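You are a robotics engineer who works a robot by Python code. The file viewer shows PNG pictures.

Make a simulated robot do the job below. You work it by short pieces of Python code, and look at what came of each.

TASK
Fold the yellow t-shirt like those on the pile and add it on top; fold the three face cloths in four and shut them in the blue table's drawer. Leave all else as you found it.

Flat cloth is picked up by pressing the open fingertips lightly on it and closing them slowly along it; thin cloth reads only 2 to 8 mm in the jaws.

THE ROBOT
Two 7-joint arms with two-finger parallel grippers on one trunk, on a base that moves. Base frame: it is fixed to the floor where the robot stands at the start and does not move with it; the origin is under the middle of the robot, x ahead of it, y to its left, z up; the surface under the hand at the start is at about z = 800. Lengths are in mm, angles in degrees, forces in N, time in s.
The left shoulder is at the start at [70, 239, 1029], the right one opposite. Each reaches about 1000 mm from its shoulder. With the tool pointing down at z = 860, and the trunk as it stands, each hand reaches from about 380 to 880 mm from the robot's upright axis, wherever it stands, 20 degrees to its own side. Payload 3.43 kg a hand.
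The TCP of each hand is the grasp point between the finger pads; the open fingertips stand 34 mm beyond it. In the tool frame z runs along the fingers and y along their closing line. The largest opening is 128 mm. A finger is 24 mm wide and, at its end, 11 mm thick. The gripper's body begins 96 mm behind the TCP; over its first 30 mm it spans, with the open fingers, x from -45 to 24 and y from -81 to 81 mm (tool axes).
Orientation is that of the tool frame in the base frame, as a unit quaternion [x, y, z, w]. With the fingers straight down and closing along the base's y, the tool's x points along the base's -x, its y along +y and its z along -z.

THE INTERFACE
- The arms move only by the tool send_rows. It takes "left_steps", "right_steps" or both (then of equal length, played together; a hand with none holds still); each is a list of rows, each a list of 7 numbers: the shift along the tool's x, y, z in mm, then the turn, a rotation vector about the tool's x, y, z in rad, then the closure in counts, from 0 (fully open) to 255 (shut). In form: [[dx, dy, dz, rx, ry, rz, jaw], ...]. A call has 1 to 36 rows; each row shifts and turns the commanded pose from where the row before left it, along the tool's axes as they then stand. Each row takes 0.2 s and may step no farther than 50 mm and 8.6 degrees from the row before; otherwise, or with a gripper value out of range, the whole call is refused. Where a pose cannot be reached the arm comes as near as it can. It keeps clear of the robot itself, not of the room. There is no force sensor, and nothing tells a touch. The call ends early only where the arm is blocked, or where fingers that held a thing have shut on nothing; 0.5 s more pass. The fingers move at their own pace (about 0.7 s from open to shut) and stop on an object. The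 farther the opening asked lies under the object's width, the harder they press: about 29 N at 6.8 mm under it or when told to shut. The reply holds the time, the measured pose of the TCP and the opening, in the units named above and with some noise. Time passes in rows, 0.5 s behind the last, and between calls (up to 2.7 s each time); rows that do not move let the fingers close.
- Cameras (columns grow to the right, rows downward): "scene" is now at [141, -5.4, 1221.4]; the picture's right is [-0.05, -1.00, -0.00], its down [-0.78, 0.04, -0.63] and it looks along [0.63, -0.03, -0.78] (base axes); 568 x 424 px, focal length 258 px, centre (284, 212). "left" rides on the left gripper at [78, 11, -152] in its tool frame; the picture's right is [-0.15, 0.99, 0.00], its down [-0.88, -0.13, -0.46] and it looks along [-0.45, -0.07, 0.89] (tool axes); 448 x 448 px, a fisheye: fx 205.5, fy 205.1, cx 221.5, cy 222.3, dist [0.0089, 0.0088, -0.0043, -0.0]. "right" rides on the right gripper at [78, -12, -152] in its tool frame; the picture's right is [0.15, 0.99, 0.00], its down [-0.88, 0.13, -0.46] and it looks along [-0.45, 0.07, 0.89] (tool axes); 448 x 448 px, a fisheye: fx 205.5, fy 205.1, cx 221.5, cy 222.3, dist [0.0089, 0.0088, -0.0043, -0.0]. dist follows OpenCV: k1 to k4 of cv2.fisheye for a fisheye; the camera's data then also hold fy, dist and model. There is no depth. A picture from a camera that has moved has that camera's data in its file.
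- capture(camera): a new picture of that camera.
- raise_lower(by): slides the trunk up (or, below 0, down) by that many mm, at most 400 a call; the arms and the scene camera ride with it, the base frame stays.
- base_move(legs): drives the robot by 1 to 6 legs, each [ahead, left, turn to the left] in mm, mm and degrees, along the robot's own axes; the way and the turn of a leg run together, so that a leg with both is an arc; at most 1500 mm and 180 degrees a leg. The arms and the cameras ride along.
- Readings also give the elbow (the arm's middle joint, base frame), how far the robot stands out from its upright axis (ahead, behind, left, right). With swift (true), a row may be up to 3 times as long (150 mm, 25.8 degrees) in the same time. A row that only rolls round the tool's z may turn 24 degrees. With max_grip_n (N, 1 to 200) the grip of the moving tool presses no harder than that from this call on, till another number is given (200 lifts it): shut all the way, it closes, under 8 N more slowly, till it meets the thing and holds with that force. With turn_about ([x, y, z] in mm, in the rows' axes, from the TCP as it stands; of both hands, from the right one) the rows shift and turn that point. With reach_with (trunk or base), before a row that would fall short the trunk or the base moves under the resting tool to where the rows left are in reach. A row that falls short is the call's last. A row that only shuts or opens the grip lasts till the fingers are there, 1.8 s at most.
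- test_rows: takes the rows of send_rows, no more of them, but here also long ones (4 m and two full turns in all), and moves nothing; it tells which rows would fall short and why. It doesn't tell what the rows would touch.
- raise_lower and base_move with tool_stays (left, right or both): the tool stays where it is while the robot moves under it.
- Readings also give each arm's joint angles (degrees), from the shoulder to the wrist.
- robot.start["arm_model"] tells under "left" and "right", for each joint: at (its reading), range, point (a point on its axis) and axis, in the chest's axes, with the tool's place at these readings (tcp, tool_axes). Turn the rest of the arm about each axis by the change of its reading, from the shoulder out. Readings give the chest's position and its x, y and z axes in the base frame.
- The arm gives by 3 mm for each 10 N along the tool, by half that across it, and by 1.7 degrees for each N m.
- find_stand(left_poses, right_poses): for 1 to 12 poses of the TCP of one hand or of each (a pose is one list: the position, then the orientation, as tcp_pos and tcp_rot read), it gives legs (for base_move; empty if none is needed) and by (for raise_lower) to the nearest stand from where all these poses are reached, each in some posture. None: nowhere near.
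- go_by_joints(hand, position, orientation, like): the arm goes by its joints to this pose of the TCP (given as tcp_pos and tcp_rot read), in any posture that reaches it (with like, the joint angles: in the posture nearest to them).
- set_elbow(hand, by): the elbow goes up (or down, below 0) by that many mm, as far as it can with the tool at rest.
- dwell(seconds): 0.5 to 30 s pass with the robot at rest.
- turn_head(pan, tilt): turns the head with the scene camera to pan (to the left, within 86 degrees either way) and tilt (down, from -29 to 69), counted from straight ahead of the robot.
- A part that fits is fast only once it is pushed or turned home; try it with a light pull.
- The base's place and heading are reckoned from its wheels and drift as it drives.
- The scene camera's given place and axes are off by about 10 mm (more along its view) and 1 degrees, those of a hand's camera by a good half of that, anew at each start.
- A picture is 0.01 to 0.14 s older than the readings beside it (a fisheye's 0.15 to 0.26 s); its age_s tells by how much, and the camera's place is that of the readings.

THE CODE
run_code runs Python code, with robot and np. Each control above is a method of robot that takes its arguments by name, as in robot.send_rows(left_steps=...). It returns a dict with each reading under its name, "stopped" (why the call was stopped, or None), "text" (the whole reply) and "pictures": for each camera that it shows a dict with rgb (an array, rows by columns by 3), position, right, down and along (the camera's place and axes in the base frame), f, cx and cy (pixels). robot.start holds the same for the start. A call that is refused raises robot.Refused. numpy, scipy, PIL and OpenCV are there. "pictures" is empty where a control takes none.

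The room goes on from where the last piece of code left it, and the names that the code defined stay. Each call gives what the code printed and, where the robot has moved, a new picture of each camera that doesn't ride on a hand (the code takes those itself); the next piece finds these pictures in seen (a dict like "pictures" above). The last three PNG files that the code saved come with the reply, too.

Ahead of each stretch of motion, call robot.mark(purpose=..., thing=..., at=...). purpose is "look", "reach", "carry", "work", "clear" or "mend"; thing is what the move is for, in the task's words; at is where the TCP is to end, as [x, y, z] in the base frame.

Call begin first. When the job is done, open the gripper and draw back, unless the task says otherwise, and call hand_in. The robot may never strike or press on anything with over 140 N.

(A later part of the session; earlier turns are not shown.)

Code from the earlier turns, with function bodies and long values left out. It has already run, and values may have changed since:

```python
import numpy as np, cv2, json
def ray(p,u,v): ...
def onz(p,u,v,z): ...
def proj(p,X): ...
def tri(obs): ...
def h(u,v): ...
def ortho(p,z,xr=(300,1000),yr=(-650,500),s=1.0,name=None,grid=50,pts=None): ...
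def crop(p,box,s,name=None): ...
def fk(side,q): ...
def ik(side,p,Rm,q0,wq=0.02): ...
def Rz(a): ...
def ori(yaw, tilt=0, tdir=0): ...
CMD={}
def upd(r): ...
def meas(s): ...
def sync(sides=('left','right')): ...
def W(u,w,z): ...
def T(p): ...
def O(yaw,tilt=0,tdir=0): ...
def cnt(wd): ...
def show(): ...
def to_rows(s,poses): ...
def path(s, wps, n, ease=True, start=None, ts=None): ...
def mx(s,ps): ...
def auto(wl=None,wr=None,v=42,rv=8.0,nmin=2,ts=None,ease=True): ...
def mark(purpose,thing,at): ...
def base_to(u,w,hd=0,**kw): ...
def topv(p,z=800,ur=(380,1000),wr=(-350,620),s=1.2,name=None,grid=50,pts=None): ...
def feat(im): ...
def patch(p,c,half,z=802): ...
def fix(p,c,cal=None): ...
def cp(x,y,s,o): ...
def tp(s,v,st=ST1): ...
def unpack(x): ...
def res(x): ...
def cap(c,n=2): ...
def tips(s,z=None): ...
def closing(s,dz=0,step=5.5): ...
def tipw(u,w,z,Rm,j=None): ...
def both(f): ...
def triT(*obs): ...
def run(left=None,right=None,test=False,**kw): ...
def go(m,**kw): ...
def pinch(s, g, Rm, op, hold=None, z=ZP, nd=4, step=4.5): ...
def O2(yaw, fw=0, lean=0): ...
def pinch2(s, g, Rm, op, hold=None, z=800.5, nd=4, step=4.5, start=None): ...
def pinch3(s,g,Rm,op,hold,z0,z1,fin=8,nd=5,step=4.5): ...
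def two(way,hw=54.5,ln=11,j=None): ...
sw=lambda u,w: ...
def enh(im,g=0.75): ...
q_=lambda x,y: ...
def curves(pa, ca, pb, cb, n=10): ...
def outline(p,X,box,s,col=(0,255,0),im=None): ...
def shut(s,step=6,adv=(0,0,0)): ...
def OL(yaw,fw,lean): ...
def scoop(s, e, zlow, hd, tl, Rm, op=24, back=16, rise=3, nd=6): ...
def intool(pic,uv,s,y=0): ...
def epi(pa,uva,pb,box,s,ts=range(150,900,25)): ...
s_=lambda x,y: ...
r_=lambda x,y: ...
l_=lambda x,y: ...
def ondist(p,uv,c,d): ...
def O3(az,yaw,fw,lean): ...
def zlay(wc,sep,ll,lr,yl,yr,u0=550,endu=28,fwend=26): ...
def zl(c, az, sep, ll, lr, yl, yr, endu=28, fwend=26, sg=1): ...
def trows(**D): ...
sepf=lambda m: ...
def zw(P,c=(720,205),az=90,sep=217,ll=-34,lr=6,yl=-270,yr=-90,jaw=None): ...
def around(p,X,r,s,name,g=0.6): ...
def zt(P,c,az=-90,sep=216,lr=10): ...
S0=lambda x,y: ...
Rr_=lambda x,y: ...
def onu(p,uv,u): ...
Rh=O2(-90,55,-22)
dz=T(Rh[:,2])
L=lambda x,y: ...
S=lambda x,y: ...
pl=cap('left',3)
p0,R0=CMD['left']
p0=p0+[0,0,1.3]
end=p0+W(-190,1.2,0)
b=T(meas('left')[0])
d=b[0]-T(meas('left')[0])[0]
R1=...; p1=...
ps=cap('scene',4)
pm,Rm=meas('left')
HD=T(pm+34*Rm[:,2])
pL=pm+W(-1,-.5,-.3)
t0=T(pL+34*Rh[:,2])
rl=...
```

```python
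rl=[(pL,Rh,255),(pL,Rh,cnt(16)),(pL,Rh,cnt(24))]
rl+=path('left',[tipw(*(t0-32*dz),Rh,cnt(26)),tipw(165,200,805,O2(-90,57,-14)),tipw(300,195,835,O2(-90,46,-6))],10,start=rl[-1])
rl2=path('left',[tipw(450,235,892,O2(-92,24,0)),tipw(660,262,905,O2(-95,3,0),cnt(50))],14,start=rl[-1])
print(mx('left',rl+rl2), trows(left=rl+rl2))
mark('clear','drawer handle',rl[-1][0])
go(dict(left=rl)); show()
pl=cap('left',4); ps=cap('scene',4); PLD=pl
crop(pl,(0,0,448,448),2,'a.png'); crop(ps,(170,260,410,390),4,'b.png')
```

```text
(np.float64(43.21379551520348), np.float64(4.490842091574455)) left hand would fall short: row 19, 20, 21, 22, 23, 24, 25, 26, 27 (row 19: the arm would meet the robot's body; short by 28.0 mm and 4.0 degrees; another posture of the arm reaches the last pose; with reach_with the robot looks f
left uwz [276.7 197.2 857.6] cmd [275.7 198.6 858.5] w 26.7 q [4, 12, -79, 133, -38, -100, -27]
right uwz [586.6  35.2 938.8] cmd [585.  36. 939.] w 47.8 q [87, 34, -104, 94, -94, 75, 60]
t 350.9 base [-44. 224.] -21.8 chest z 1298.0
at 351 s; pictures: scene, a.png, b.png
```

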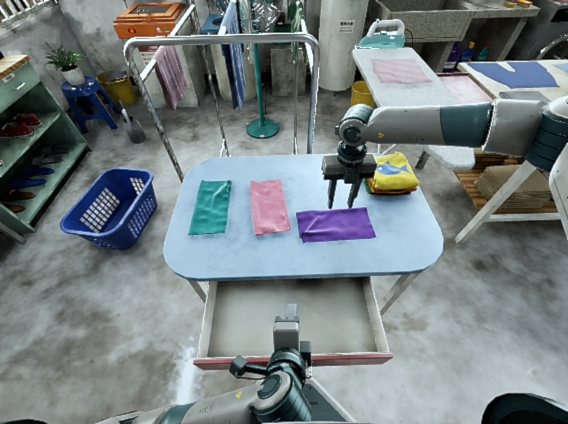

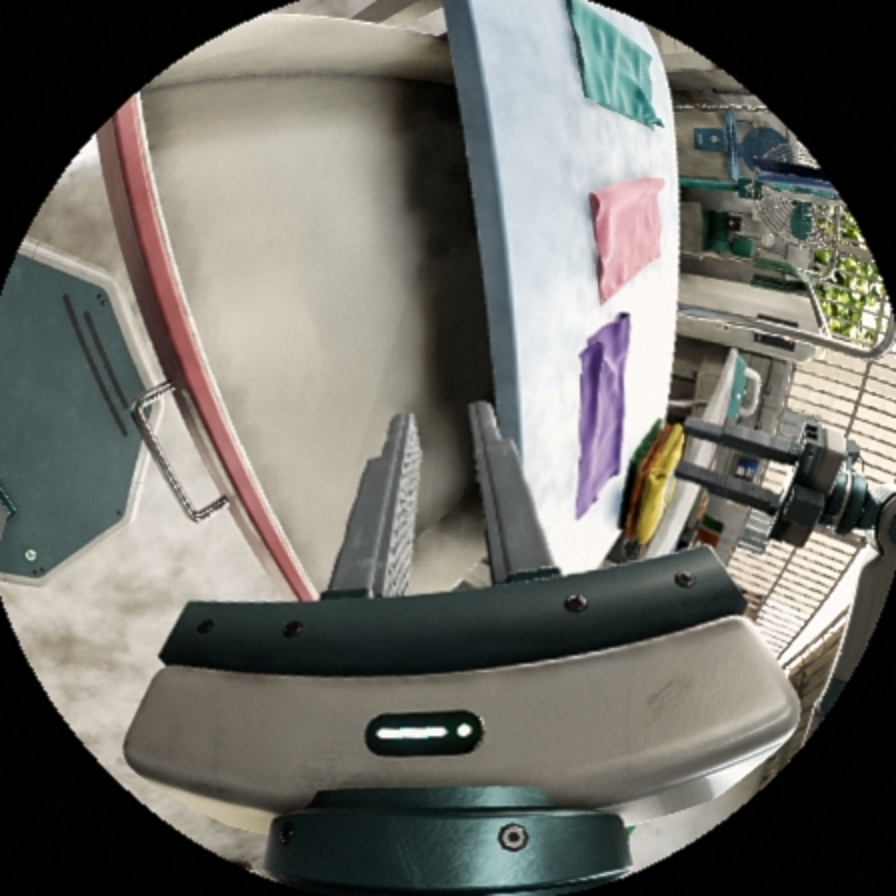

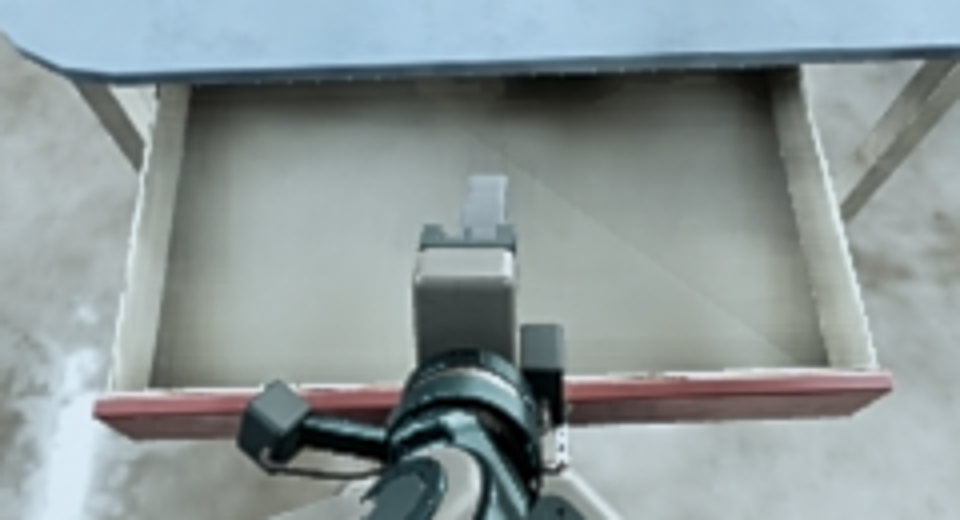

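```python
L=lambda x,y:(pl,cp(x,y,2,(0,0))); S=lambda x,y:(ps,cp(x,y,4,(170,260)))
def lineu(*obs):
    A=[];b=[]
    for p,uv in obs:
        o=T(p['position']); d=T(ray(p,*uv)); n=np.array([d[2],-d[1]]); n/=np.linalg.norm(n); A.append(n); b.append(n@o[1:])
    return np.linalg.lstsq(np.array(A),np.array(b),rcond=None)[0].round(1)
print(T(pl['position']).round(),T(ps['position']).round())
print('left floor',lineu(L(200,80),L(300,73),L(400,77),S(185,130),S(152,380)))
print('left top',lineu(L(300,16),L(400,29),S(151,145),S(112,385)))
print('right floor',lineu(L(425,530),L(470,492),S(775,100),S(828,362)))
print('right top',lineu(L(460,585),L(485,562),S(806,95),S(872,362)))
print('front top',triT(L(137,95),S(108,392)), [T(onz(ps,*S(x,y)[1],765)).round().tolist() for x,y in[(130,390),(860,367)]])
enh(crop(pl,(60,0,260,70),4.5)).save('a.png'); enh(crop(pl,(190,220,270,310),9)).save('c.png')
for nm,wl in dict(a=[tipw(420,300,880,O2(-90,30,-20)),tipw(660,262,905,O2(-95,3,0))],b=[tipw(400,215,850,O2(-90,40,-25)),tipw(520,250,880,O2(-90,25,-20)),tipw(660,262,905,O2(-95,3,0))],c=[tipw(420,330,860,O2(-90,30,-25)),tipw(560,420,890,O2(-90,15,-15)),tipw(690,455,905,O2(-90,3,0))]).items():
    print(nm,trows(left=path('left',wl,20)))
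```

```text
[182. 300. 966.] [  93.  217. 1495.]
left floor [439.  659.2]
left top [439.8 749. ]
right floor [-49.7 672.9]
right top [-45.8 764.4]
front top (array([285., 537., 440.]), [2.7, 2.7]) [[225.0, 425.0, 765.0], [216.0, -35.0, 765.0]]
a OK
b OK
c OK
at 351 s; pictures: scene, a.png, c.png
```

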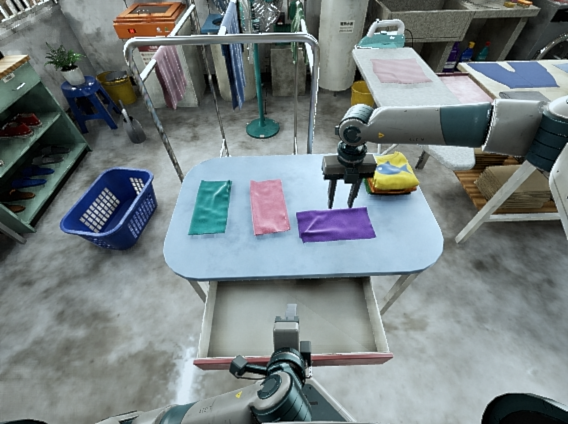

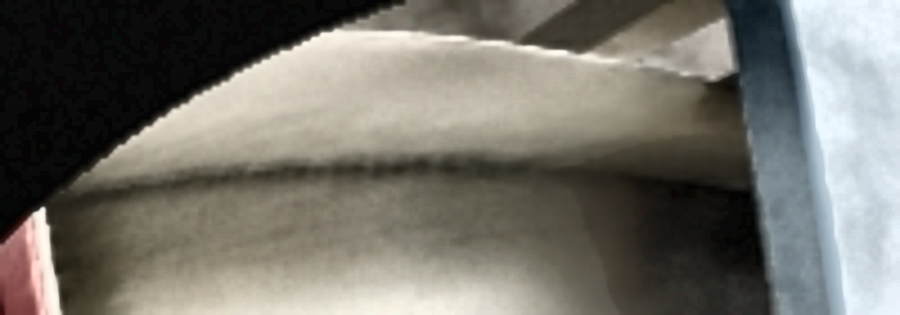

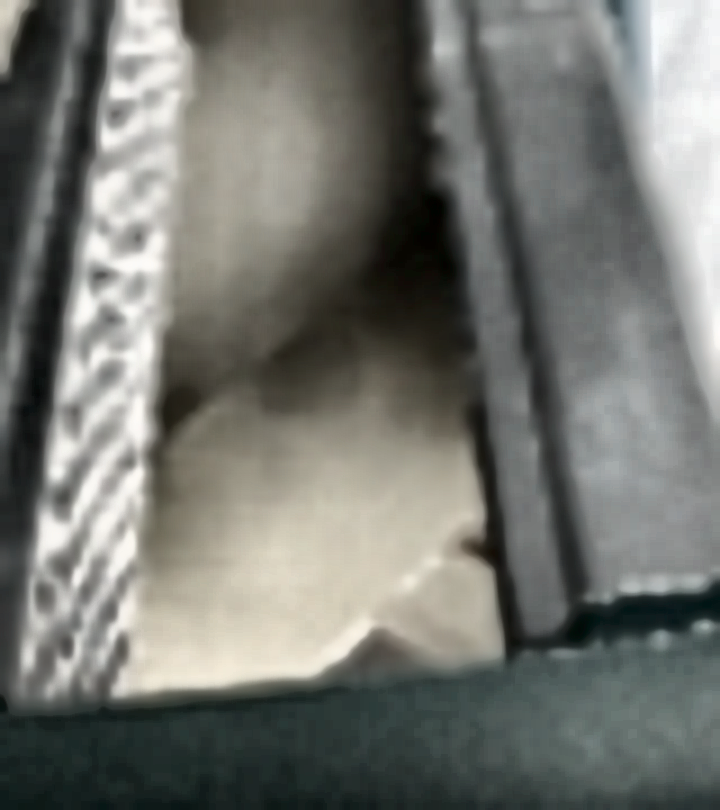

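```python
rl=path('left',[tipw(420,300,880,O2(-90,30,-20)),tipw(660,275,905,O2(-95,3,0),cnt(50))],16)
Rp=O2(-177.5,0,0); gp=(594,34)
op=56
rr=path('right',[tipw(*gp,830,Rp,cnt(op)),tipw(*gp,801.5,Rp,cnt(op))],7); p=rr[-1][0]
ws=np.arange(51,13,-4.6)
for i,w_ in enumerate(ws): rr.append((p+[0,0,0.5*i/len(ws)],Rp,cnt(w_)))
rr+=[(rr[-1][0],Rp,255)]
mark('reach','purple face cloth: middle of the strip',p)
go(dict(left=rl,right=rr)); show()
pr=cap('right',4); ps=cap('scene',4); pl=cap('left',4)
print(around(pr,(594,34,805),110,4,'c.png',0.7),around(ps,(594,34,805),55,8,'b.png',0.7),around(pl,(594,34,805),60,7,'a.png',0.7))
```

```text
left uwz [658.  275.  937.6] cmd [658.2 275.  939. ] w 48.2 q [60, 10, -55, 74, 50, -104, -47]
right uwz [595.4  33.6 836.7] cmd [594.   34.  835.9] w 3.8 q [78, 31, -106, 86, -100, 67, 55]
t 359.6 base [-44. 224.] -21.8 chest z 1298.2
(112, 97) (279, 167) (156, 243)
at 360 s; pictures: scene, c.png, b.png, a.png
```

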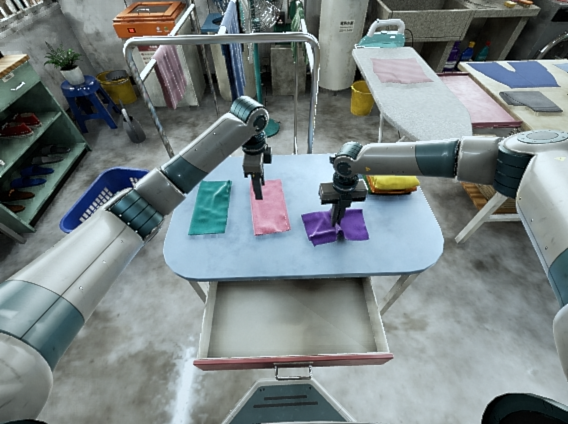

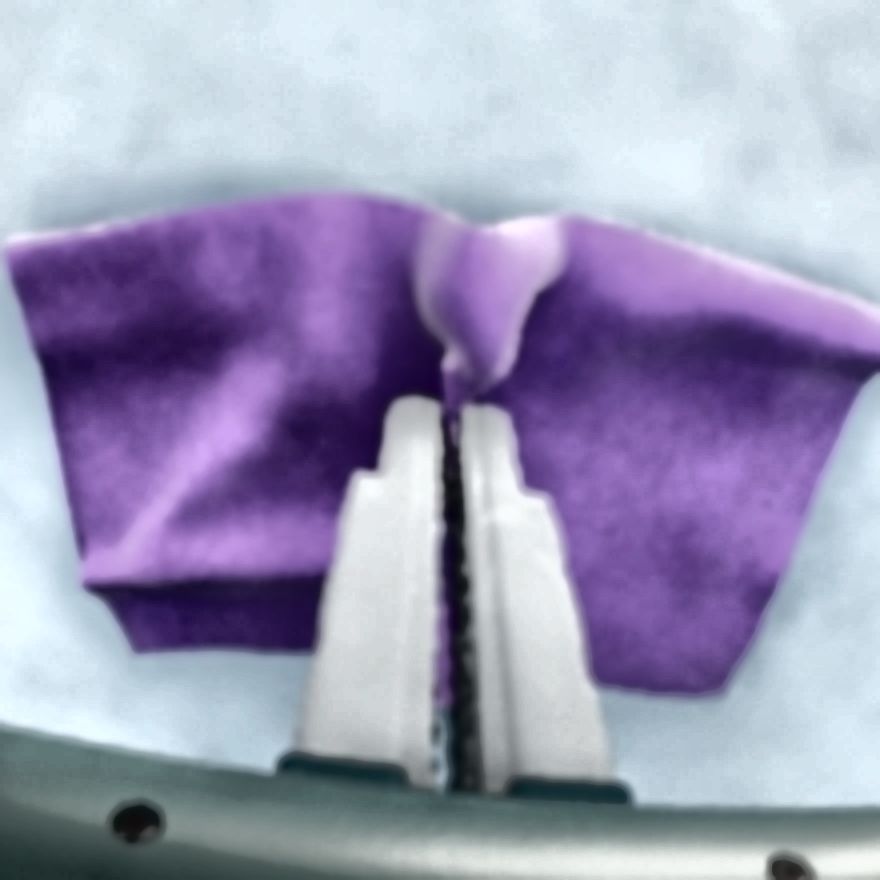

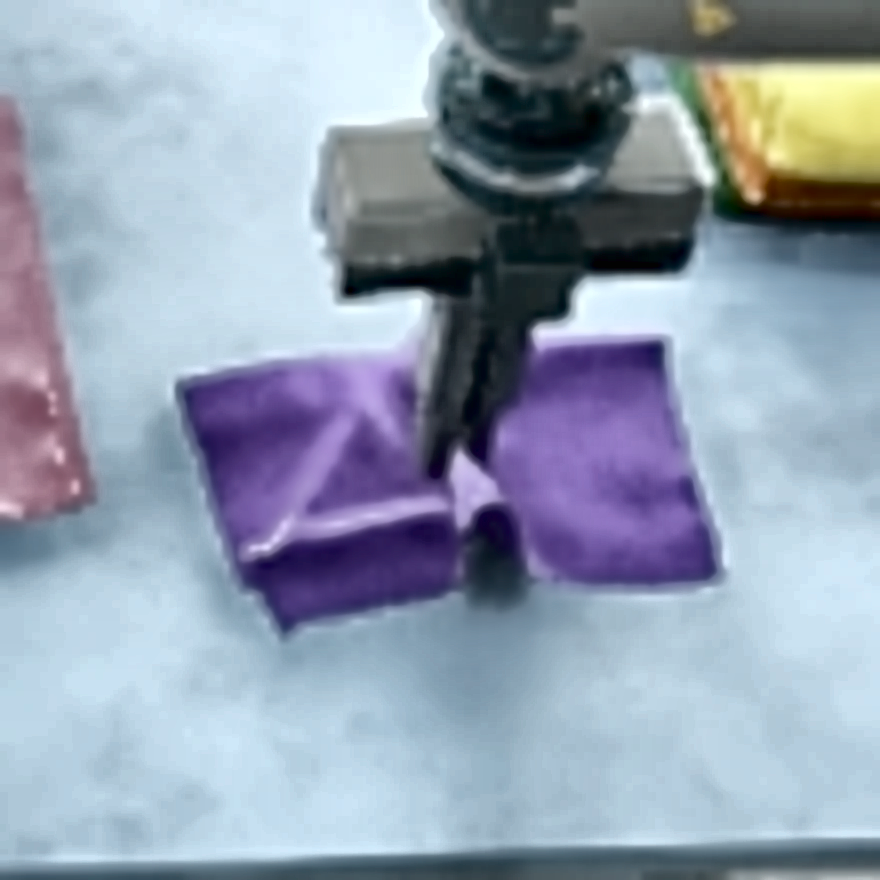

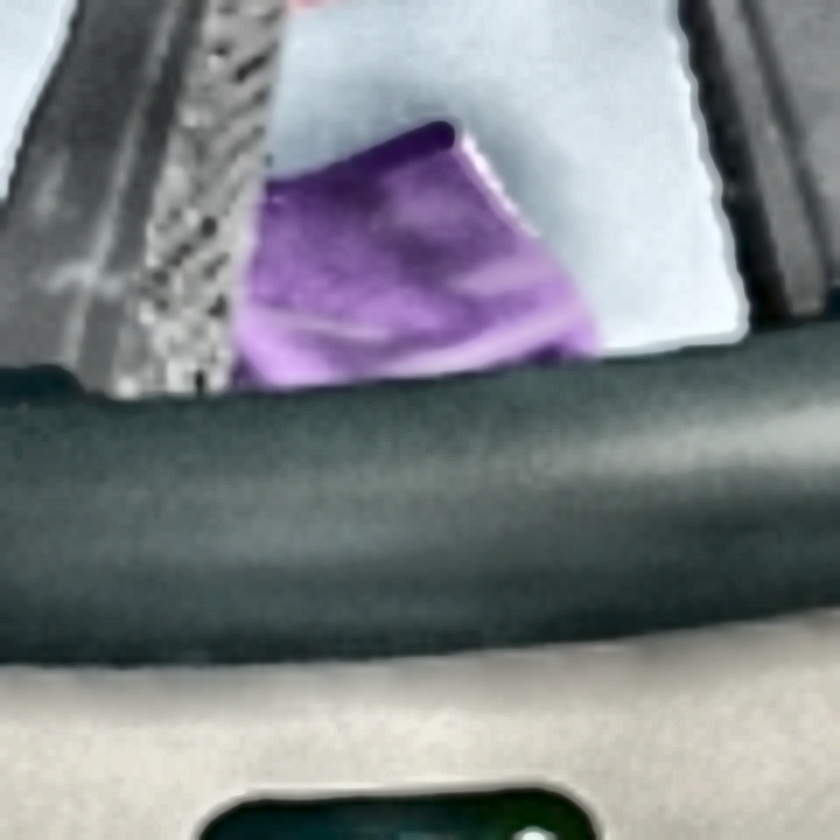

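```python
ps=cap('scene',10); i1=around(ps,(560,34,808),25,18,'a.png',0.5)
p,Rp=CMD['right']
mark('carry','purple face cloth',p+[0,0,28])
run(right=path('right',[(p+[0,0,28],Rp,255)],4)); show()
pr=cap('right',4); ps=cap('scene',10)
print(around(pr,(594,34,815),110,4,'c.png',0.7),around(ps,(580,34,815),42,11,'b.png',0.5))
```

```text
left uwz [658.  274.9 937.6] cmd [658.2 275.  939. ] w 48.2 q [60, 10, -55, 74, 50, -104, -46]
right uwz [595.2  33.1 863.9] cmd [594.   34.  863.9] w 3.8 q [81, 32, -106, 88, -98, 69, 56]
t 361.1 base [-44. 224.] -21.8 chest z 1297.6
(111, 90) (293, 182)
at 361 s; pictures: scene, a.png, c.png, b.png
```

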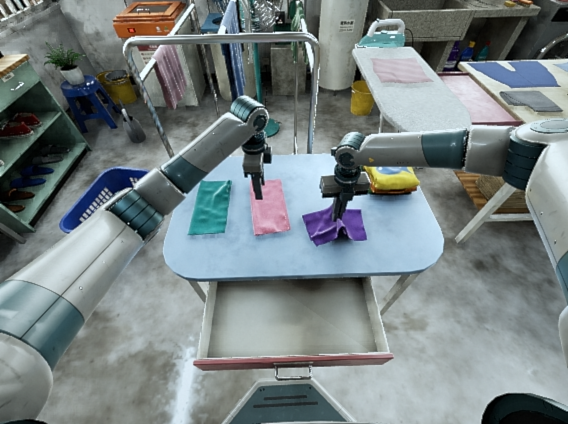

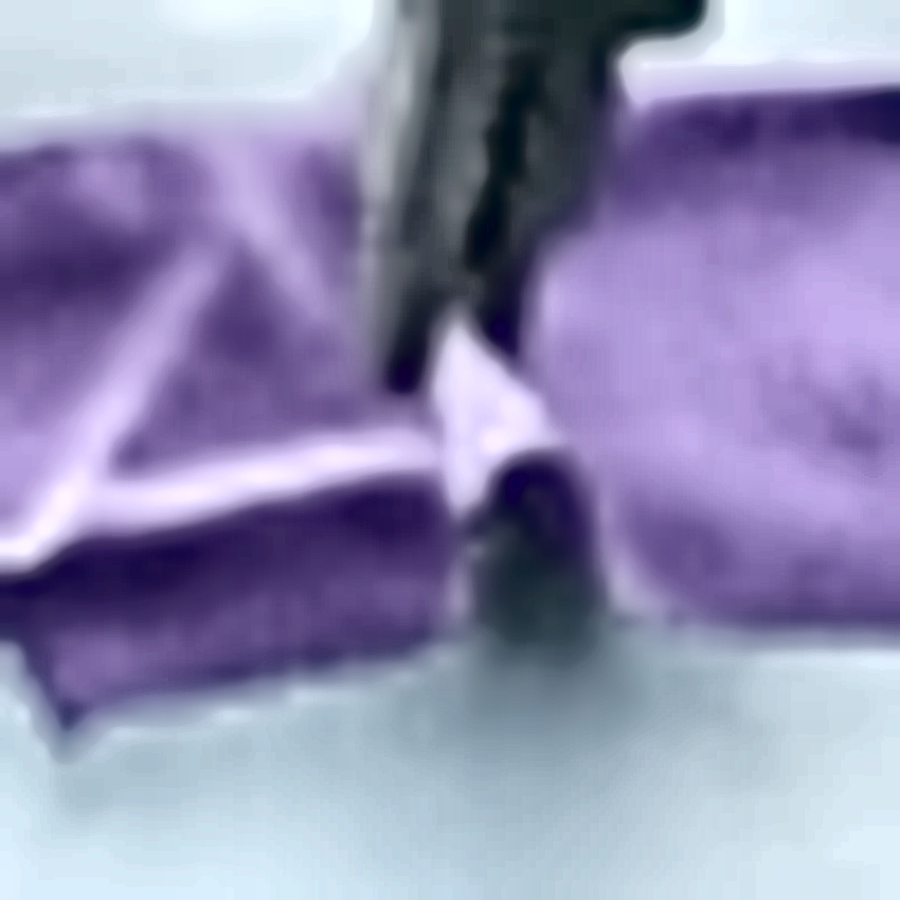

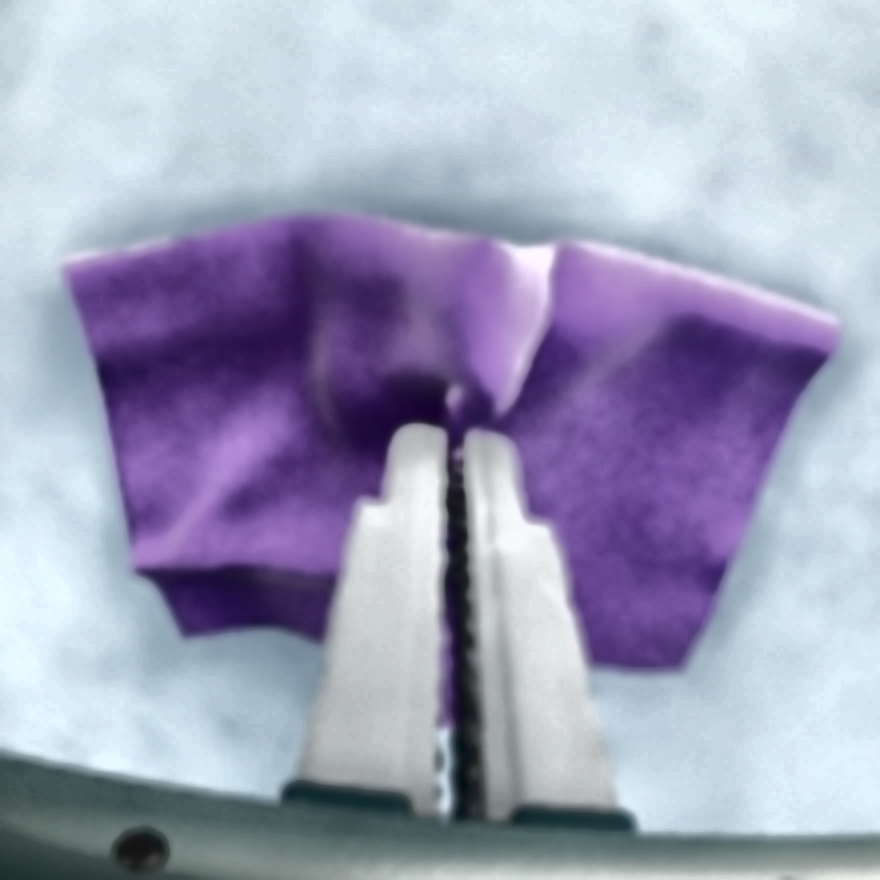

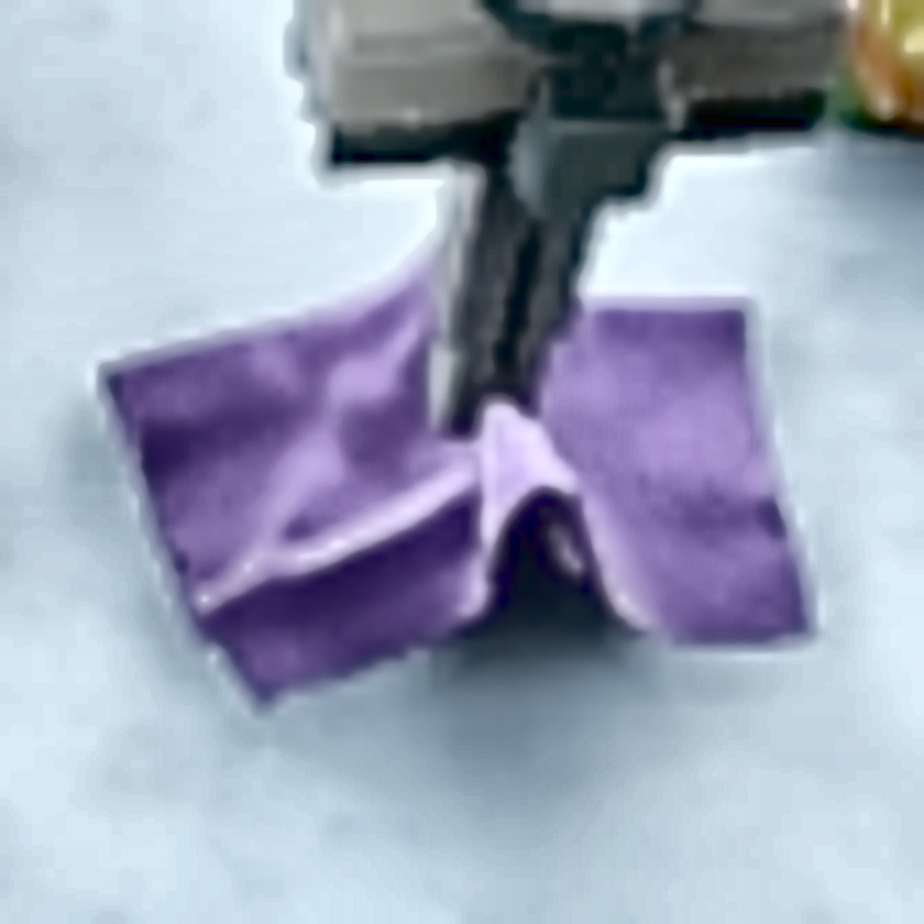

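```python
Rq=O2(-180,0,0)
mark('carry','purple face cloth: fold in four and into the drawer',tipw(312,90,690,Rq)[0])
m=auto(wr=[tipw(590,34,880,Rp),tipw(540,30,935,Rq)],v=22)
go(m); show()
upd(robot.dwell(seconds=1))
pr=cap('right',3); ps=cap('scene',6); pl=cap('left',3)
print(around(pr,(540,30,890),80,5.5,'c.png',0.7),around(ps,(540,30,880),42,11,'b.png',0.5),around(pl,(540,30,880),70,6,'a.png',0.6))
```

```text
left uwz [658.1 274.7 937.6] cmd [658.2 275.  939. ] w 48.2 q [60, 10, -55, 74, 50, -104, -47]
right uwz [541.3  29.6 969.2] cmd [540.  30. 969.] w 3.8 q [90, 39, -104, 106, -94, 76, 67]
t 363.7 base [-44. 224.] -21.8 chest z 1297.4
(143, 111) (300, 180) (121, 268)
at 365 s; pictures: scene, c.png, b.png, a.png
```

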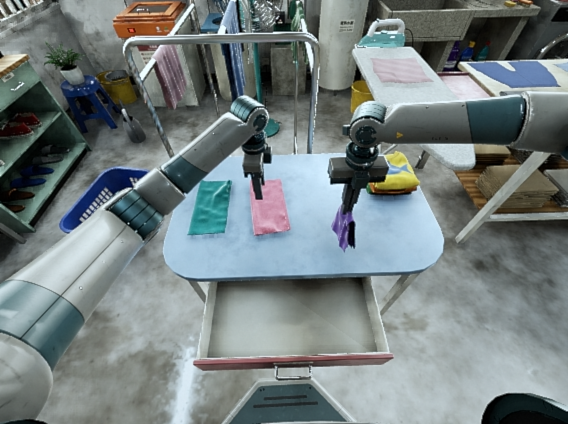

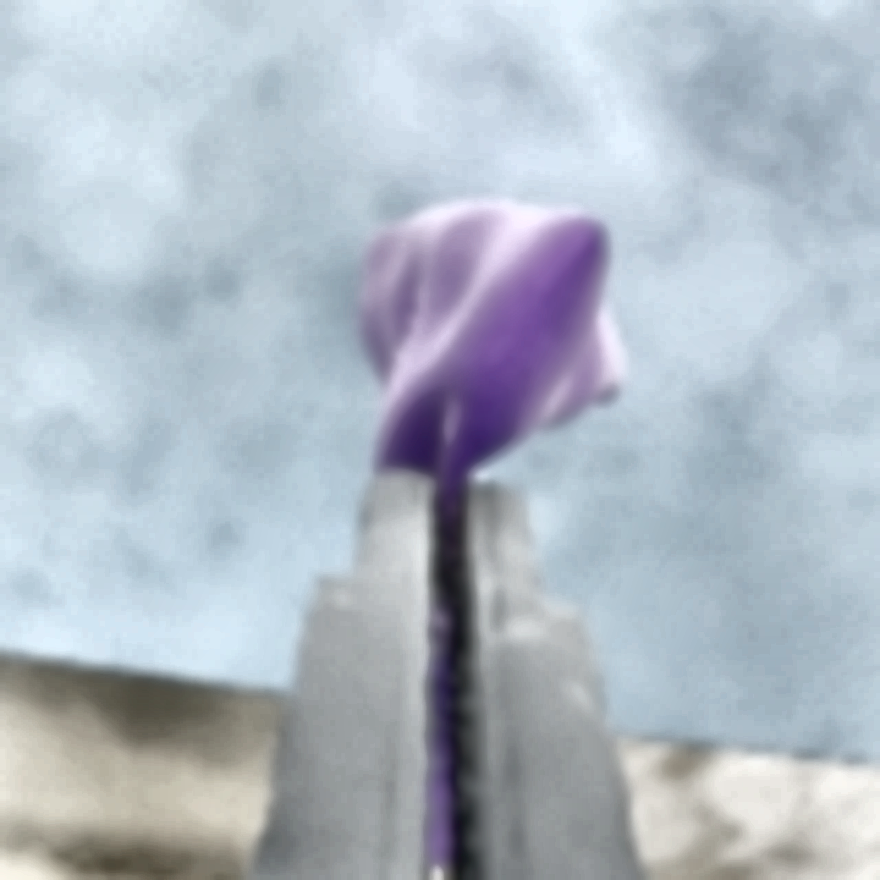

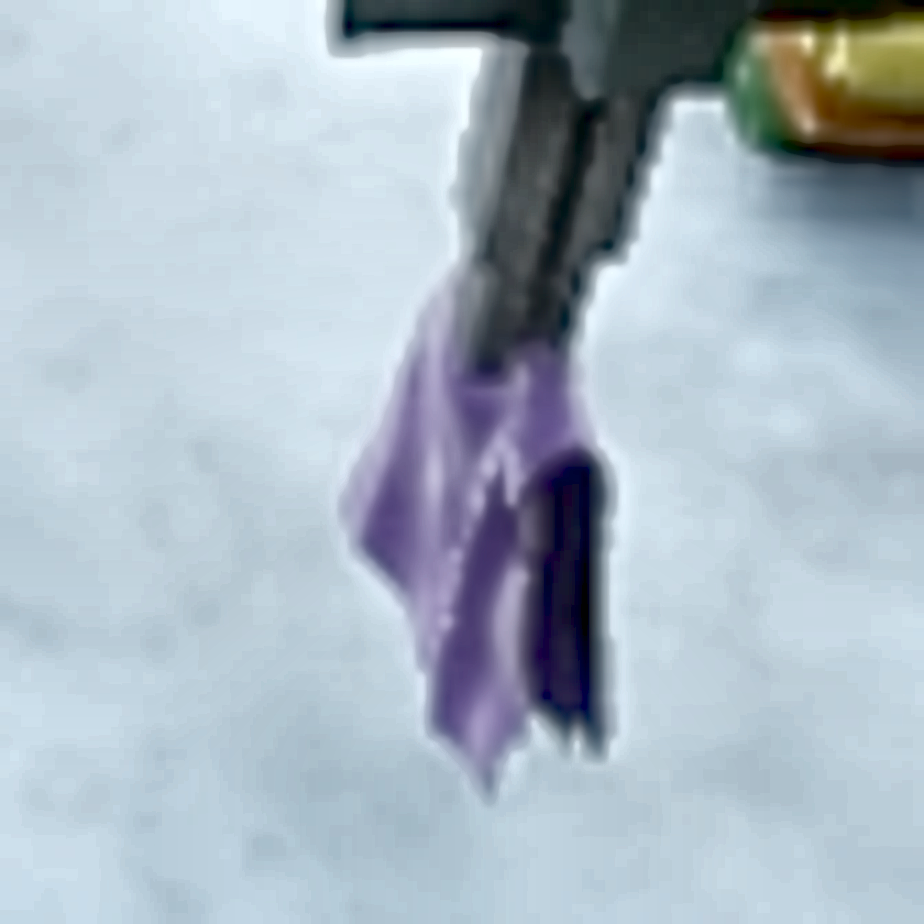

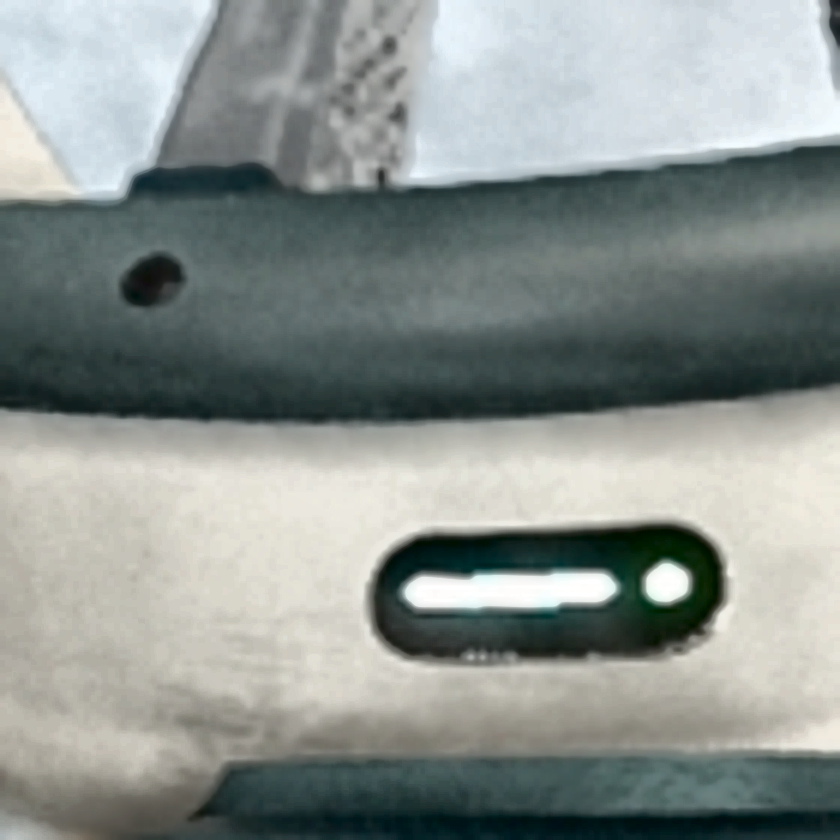

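```python
wr=[tipw(420,10,932,O2(-180,-3,0)),tipw(345,0,905,O2(-180,-6,-4)),tipw(315,-3,850,O2(-180,-3,-6)),tipw(310,-3,805,O2(-180,0,-8))]
wr2=[tipw(308,22,768,O2(-180,0,-16)),tipw(306,56,742,O2(-180,1,-25)),tipw(305,86,713,O2(-180,2,-32)),tipw(304,100,693,O2(-180,3,-36))]
print(trows(right=path('right',wr+wr2,36,ease=False)))
m=auto(wr=wr,v=24)
go(m); show()
upd(robot.dwell(seconds=1))
pr=cap('right',3); ps=cap('scene',6)
print(around(pr,(310,0,740),130,3.4,'c.png',0.7),around(ps,(310,10,740),60,7.5,'b.png',0.6))
```

```text
OK
left uwz [658.3 274.8 937.7] cmd [658.2 275.  939. ] w 48.2 q [60, 10, -55, 74, 50, -103, -47]
right uwz [311.    2.3 839.6] cmd [310.    1.7 838.7] w 3.7 q [74, 42, -117, 135, -126, 82, 102]
t 368.7 base [-44. 224.] -21.8 chest z 1297.8
(83, 55) (296, 257)
at 370 s; pictures: scene, c.png, b.png
```

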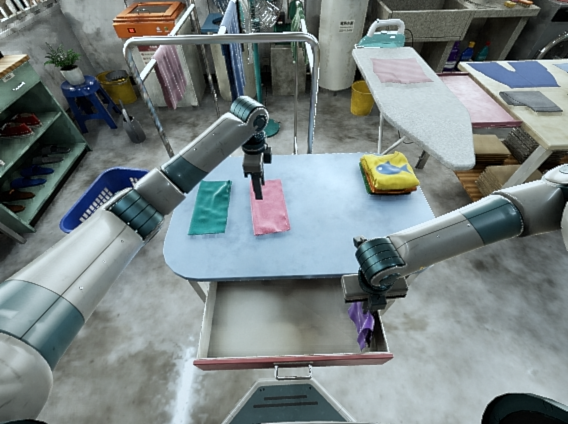

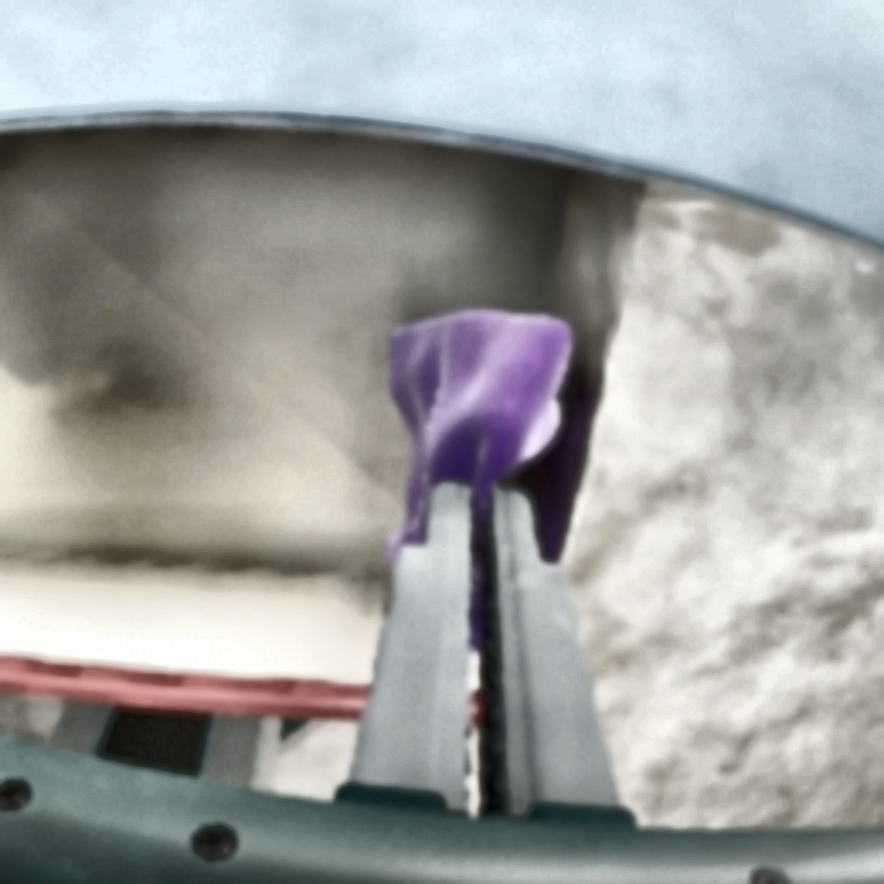

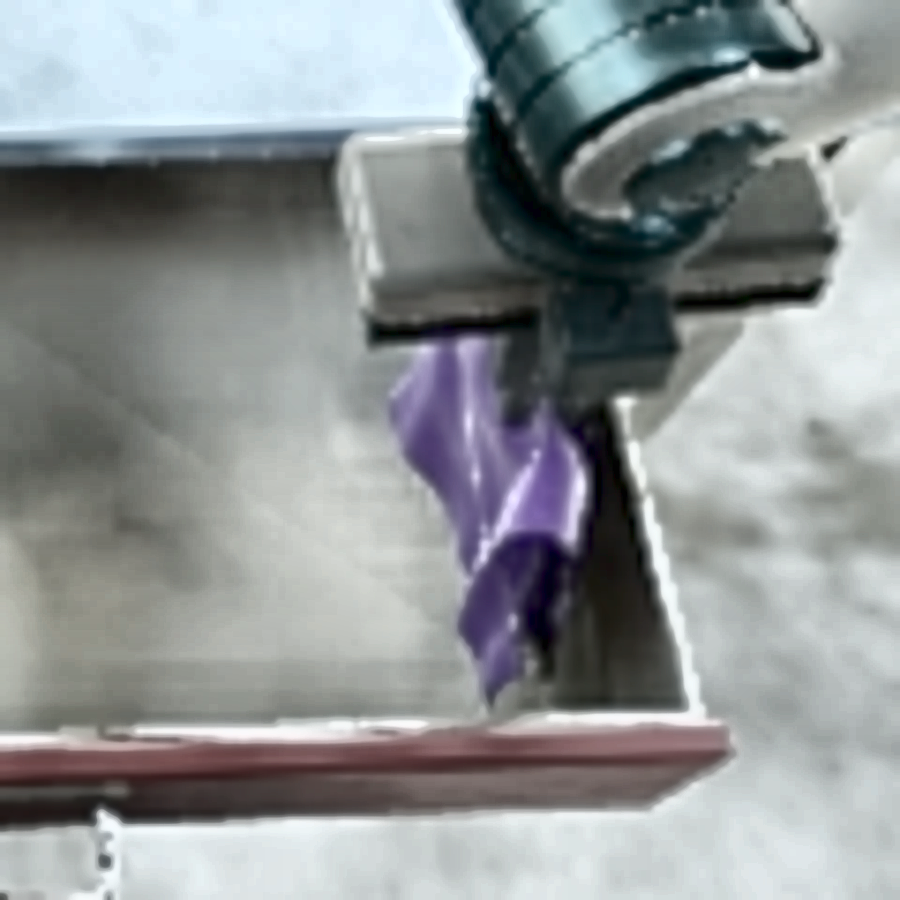

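```python
Rr_=lambda x,y:(pr,cp(x,y,3.4,(83,55))); S=lambda x,y:(ps,cp(x,y,7.5,(296,257)))
def linew(*obs):
    A=[];b=[]
    for p,uv in obs:
        o=T(p['position']); d=T(ray(p,*uv)); n=np.array([d[2],-d[0]]); n/=np.linalg.norm(n); A.append(n); b.append(n@o[[0,2]])
    return np.linalg.lstsq(np.array(A),np.array(b),rcond=None)[0].round(1)
ft=linew(Rr_(100,664),Rr_(300,683),S(150,738),S(450,730)); print('front inner top',ft)
print([onu(*Rr_(x,y),ft[0]+d).tolist() for x,y in[(50,556),(250,570)] for d in(0,4)])
```

```text
front inner top [216.3 761.2]
[[216.0, 191.0, 671.0], [220.0, 188.0, 678.0], [216.0, 81.0, 673.0], [220.0, 80.0, 680.0]]
at 370 s; pictures: none, as the robot has not moved
```

```python
wr2=[tipw(312,10,782,O2(-180,0,-12)),tipw(312,34,762,O2(-180,0,-18)),tipw(310,64,738,O2(-180,1,-26)),tipw(308,90,712,O2(-180,2,-32)),tipw(307,102,694,O2(-180,4,-36))]
mark('work','purple face cloth: lay it folded in the drawer',wr2[-1][0])
go(auto(wr=wr2,v=17)); show()
pr=cap('right',3); ps=cap('scene',6)
topv(pr,680,(200,420),(-60,200),3.4,'c.png'); topv(ps,680,(200,420),(-60,200),3.4,'b.png'); around(pr,(307,60,690),110,4,'a.png',0.7)
```

```text
left uwz [658.3 275.9 937.6] cmd [658.2 275.  939. ] w 48.2 q [60, 10, -55, 74, 50, -103, -47]
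right uwz [306.2 122.3 722. ] cmd [305.1 122.  721.4] w 3.7 q [59, 5, -122, 101, -120, 102, 114]
t 374.0 base [-44. 224.] -21.8 chest z 1298.9
at 374 s; pictures: scene, c.png, b.png, a.png
```

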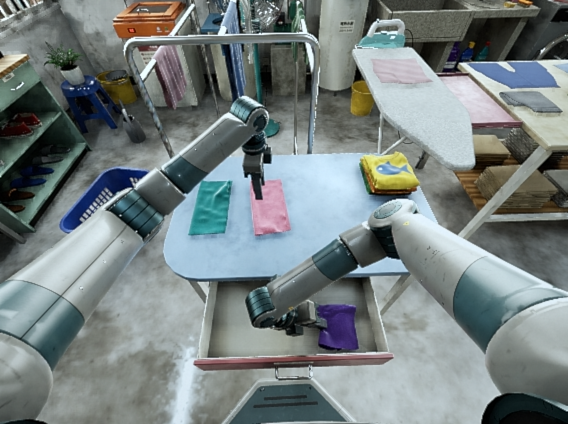

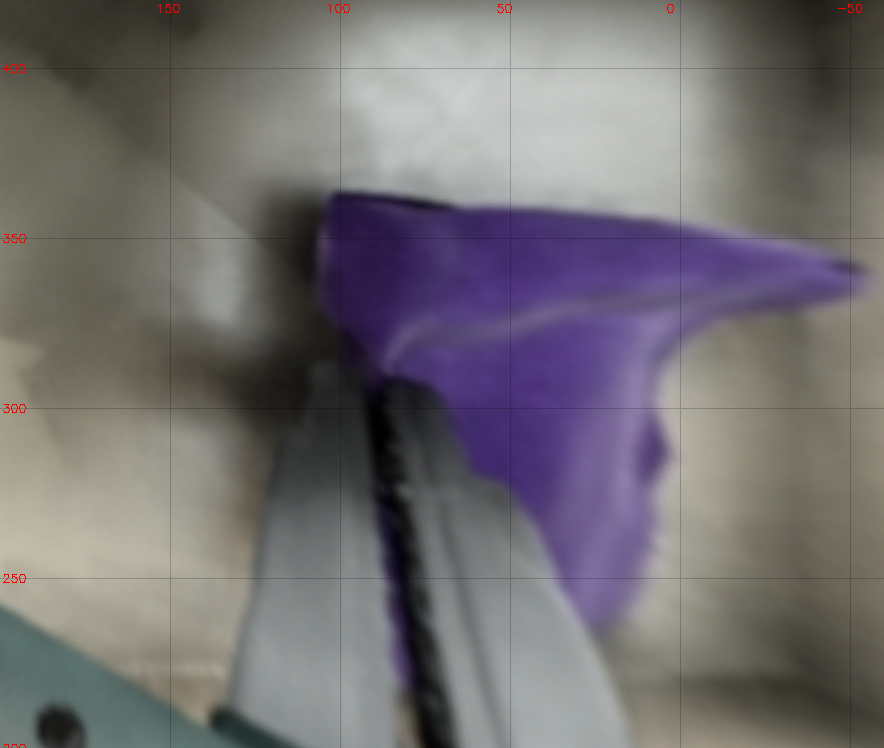

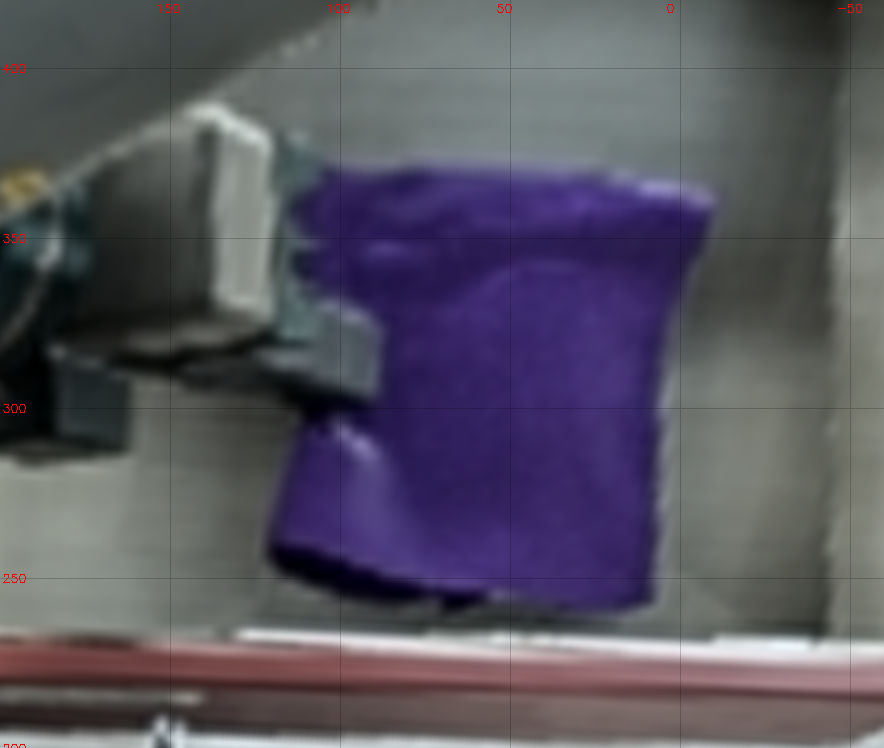

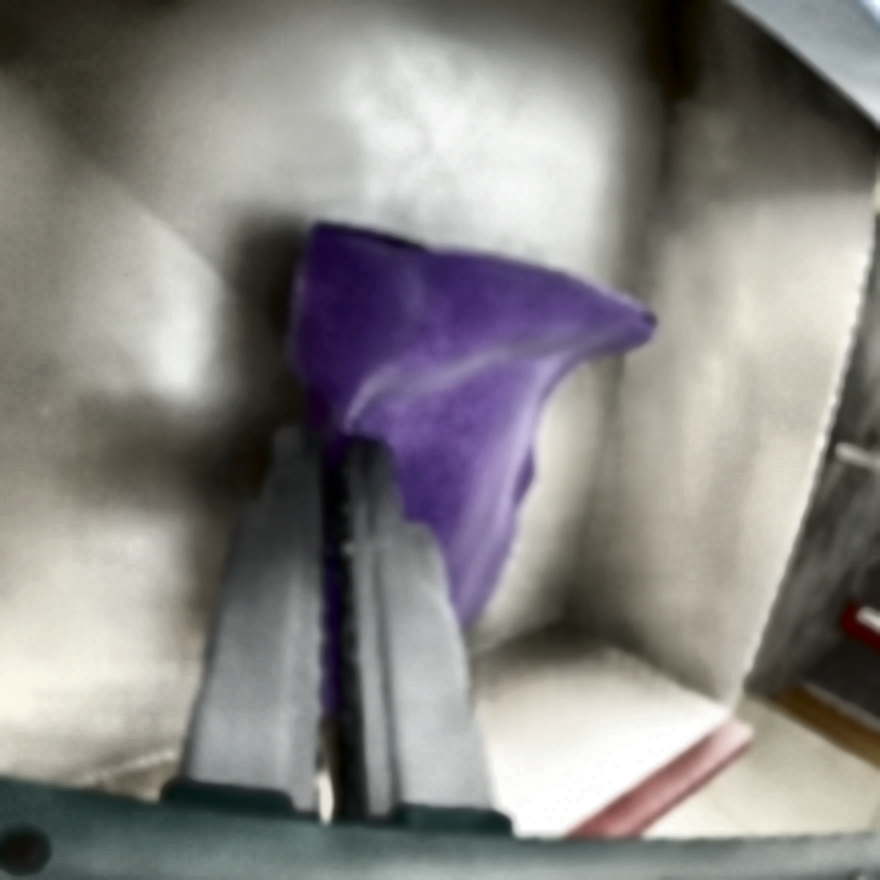

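```python
p,Rm=CMD['right']; zt_=Rm[:,2]
rr=[(p+W(0,1,1),Rm,cnt(12)),(p+W(0,2,3),Rm,cnt(22))]
rr+=path('right',[(p-32*zt_+W(0,6,3),Rm,cnt(24)),tipw(305,105,800,O2(-180,2,-14),cnt(30))],8,start=rr[-1])
mark('clear','purple face cloth',rr[-1][0])
go(dict(right=rr)); show()
pr=cap('right',4); ps=cap('scene',6)
topv(pr,685,(200,420),(-60,200),3.4,'c.png'); topv(ps,685,(200,420),(-60,200),3.4,'b.png'); around(pr,(307,60,690),70,6,'a.png',0.6)
```

```text
left uwz [658.3 275.6 937.6] cmd [658.2 275.  939. ] w 48.2 q [60, 10, -55, 74, 50, -103, -47]
right uwz [305.1 113.6 833.5] cmd [303.8 113.2 833. ] w 30.7 q [70, 20, -114, 128, -121, 93, 116]
t 376.5 base [-44. 224.] -21.8 chest z 1298.8
at 376 s; pictures: scene, c.png, b.png, a.png
```

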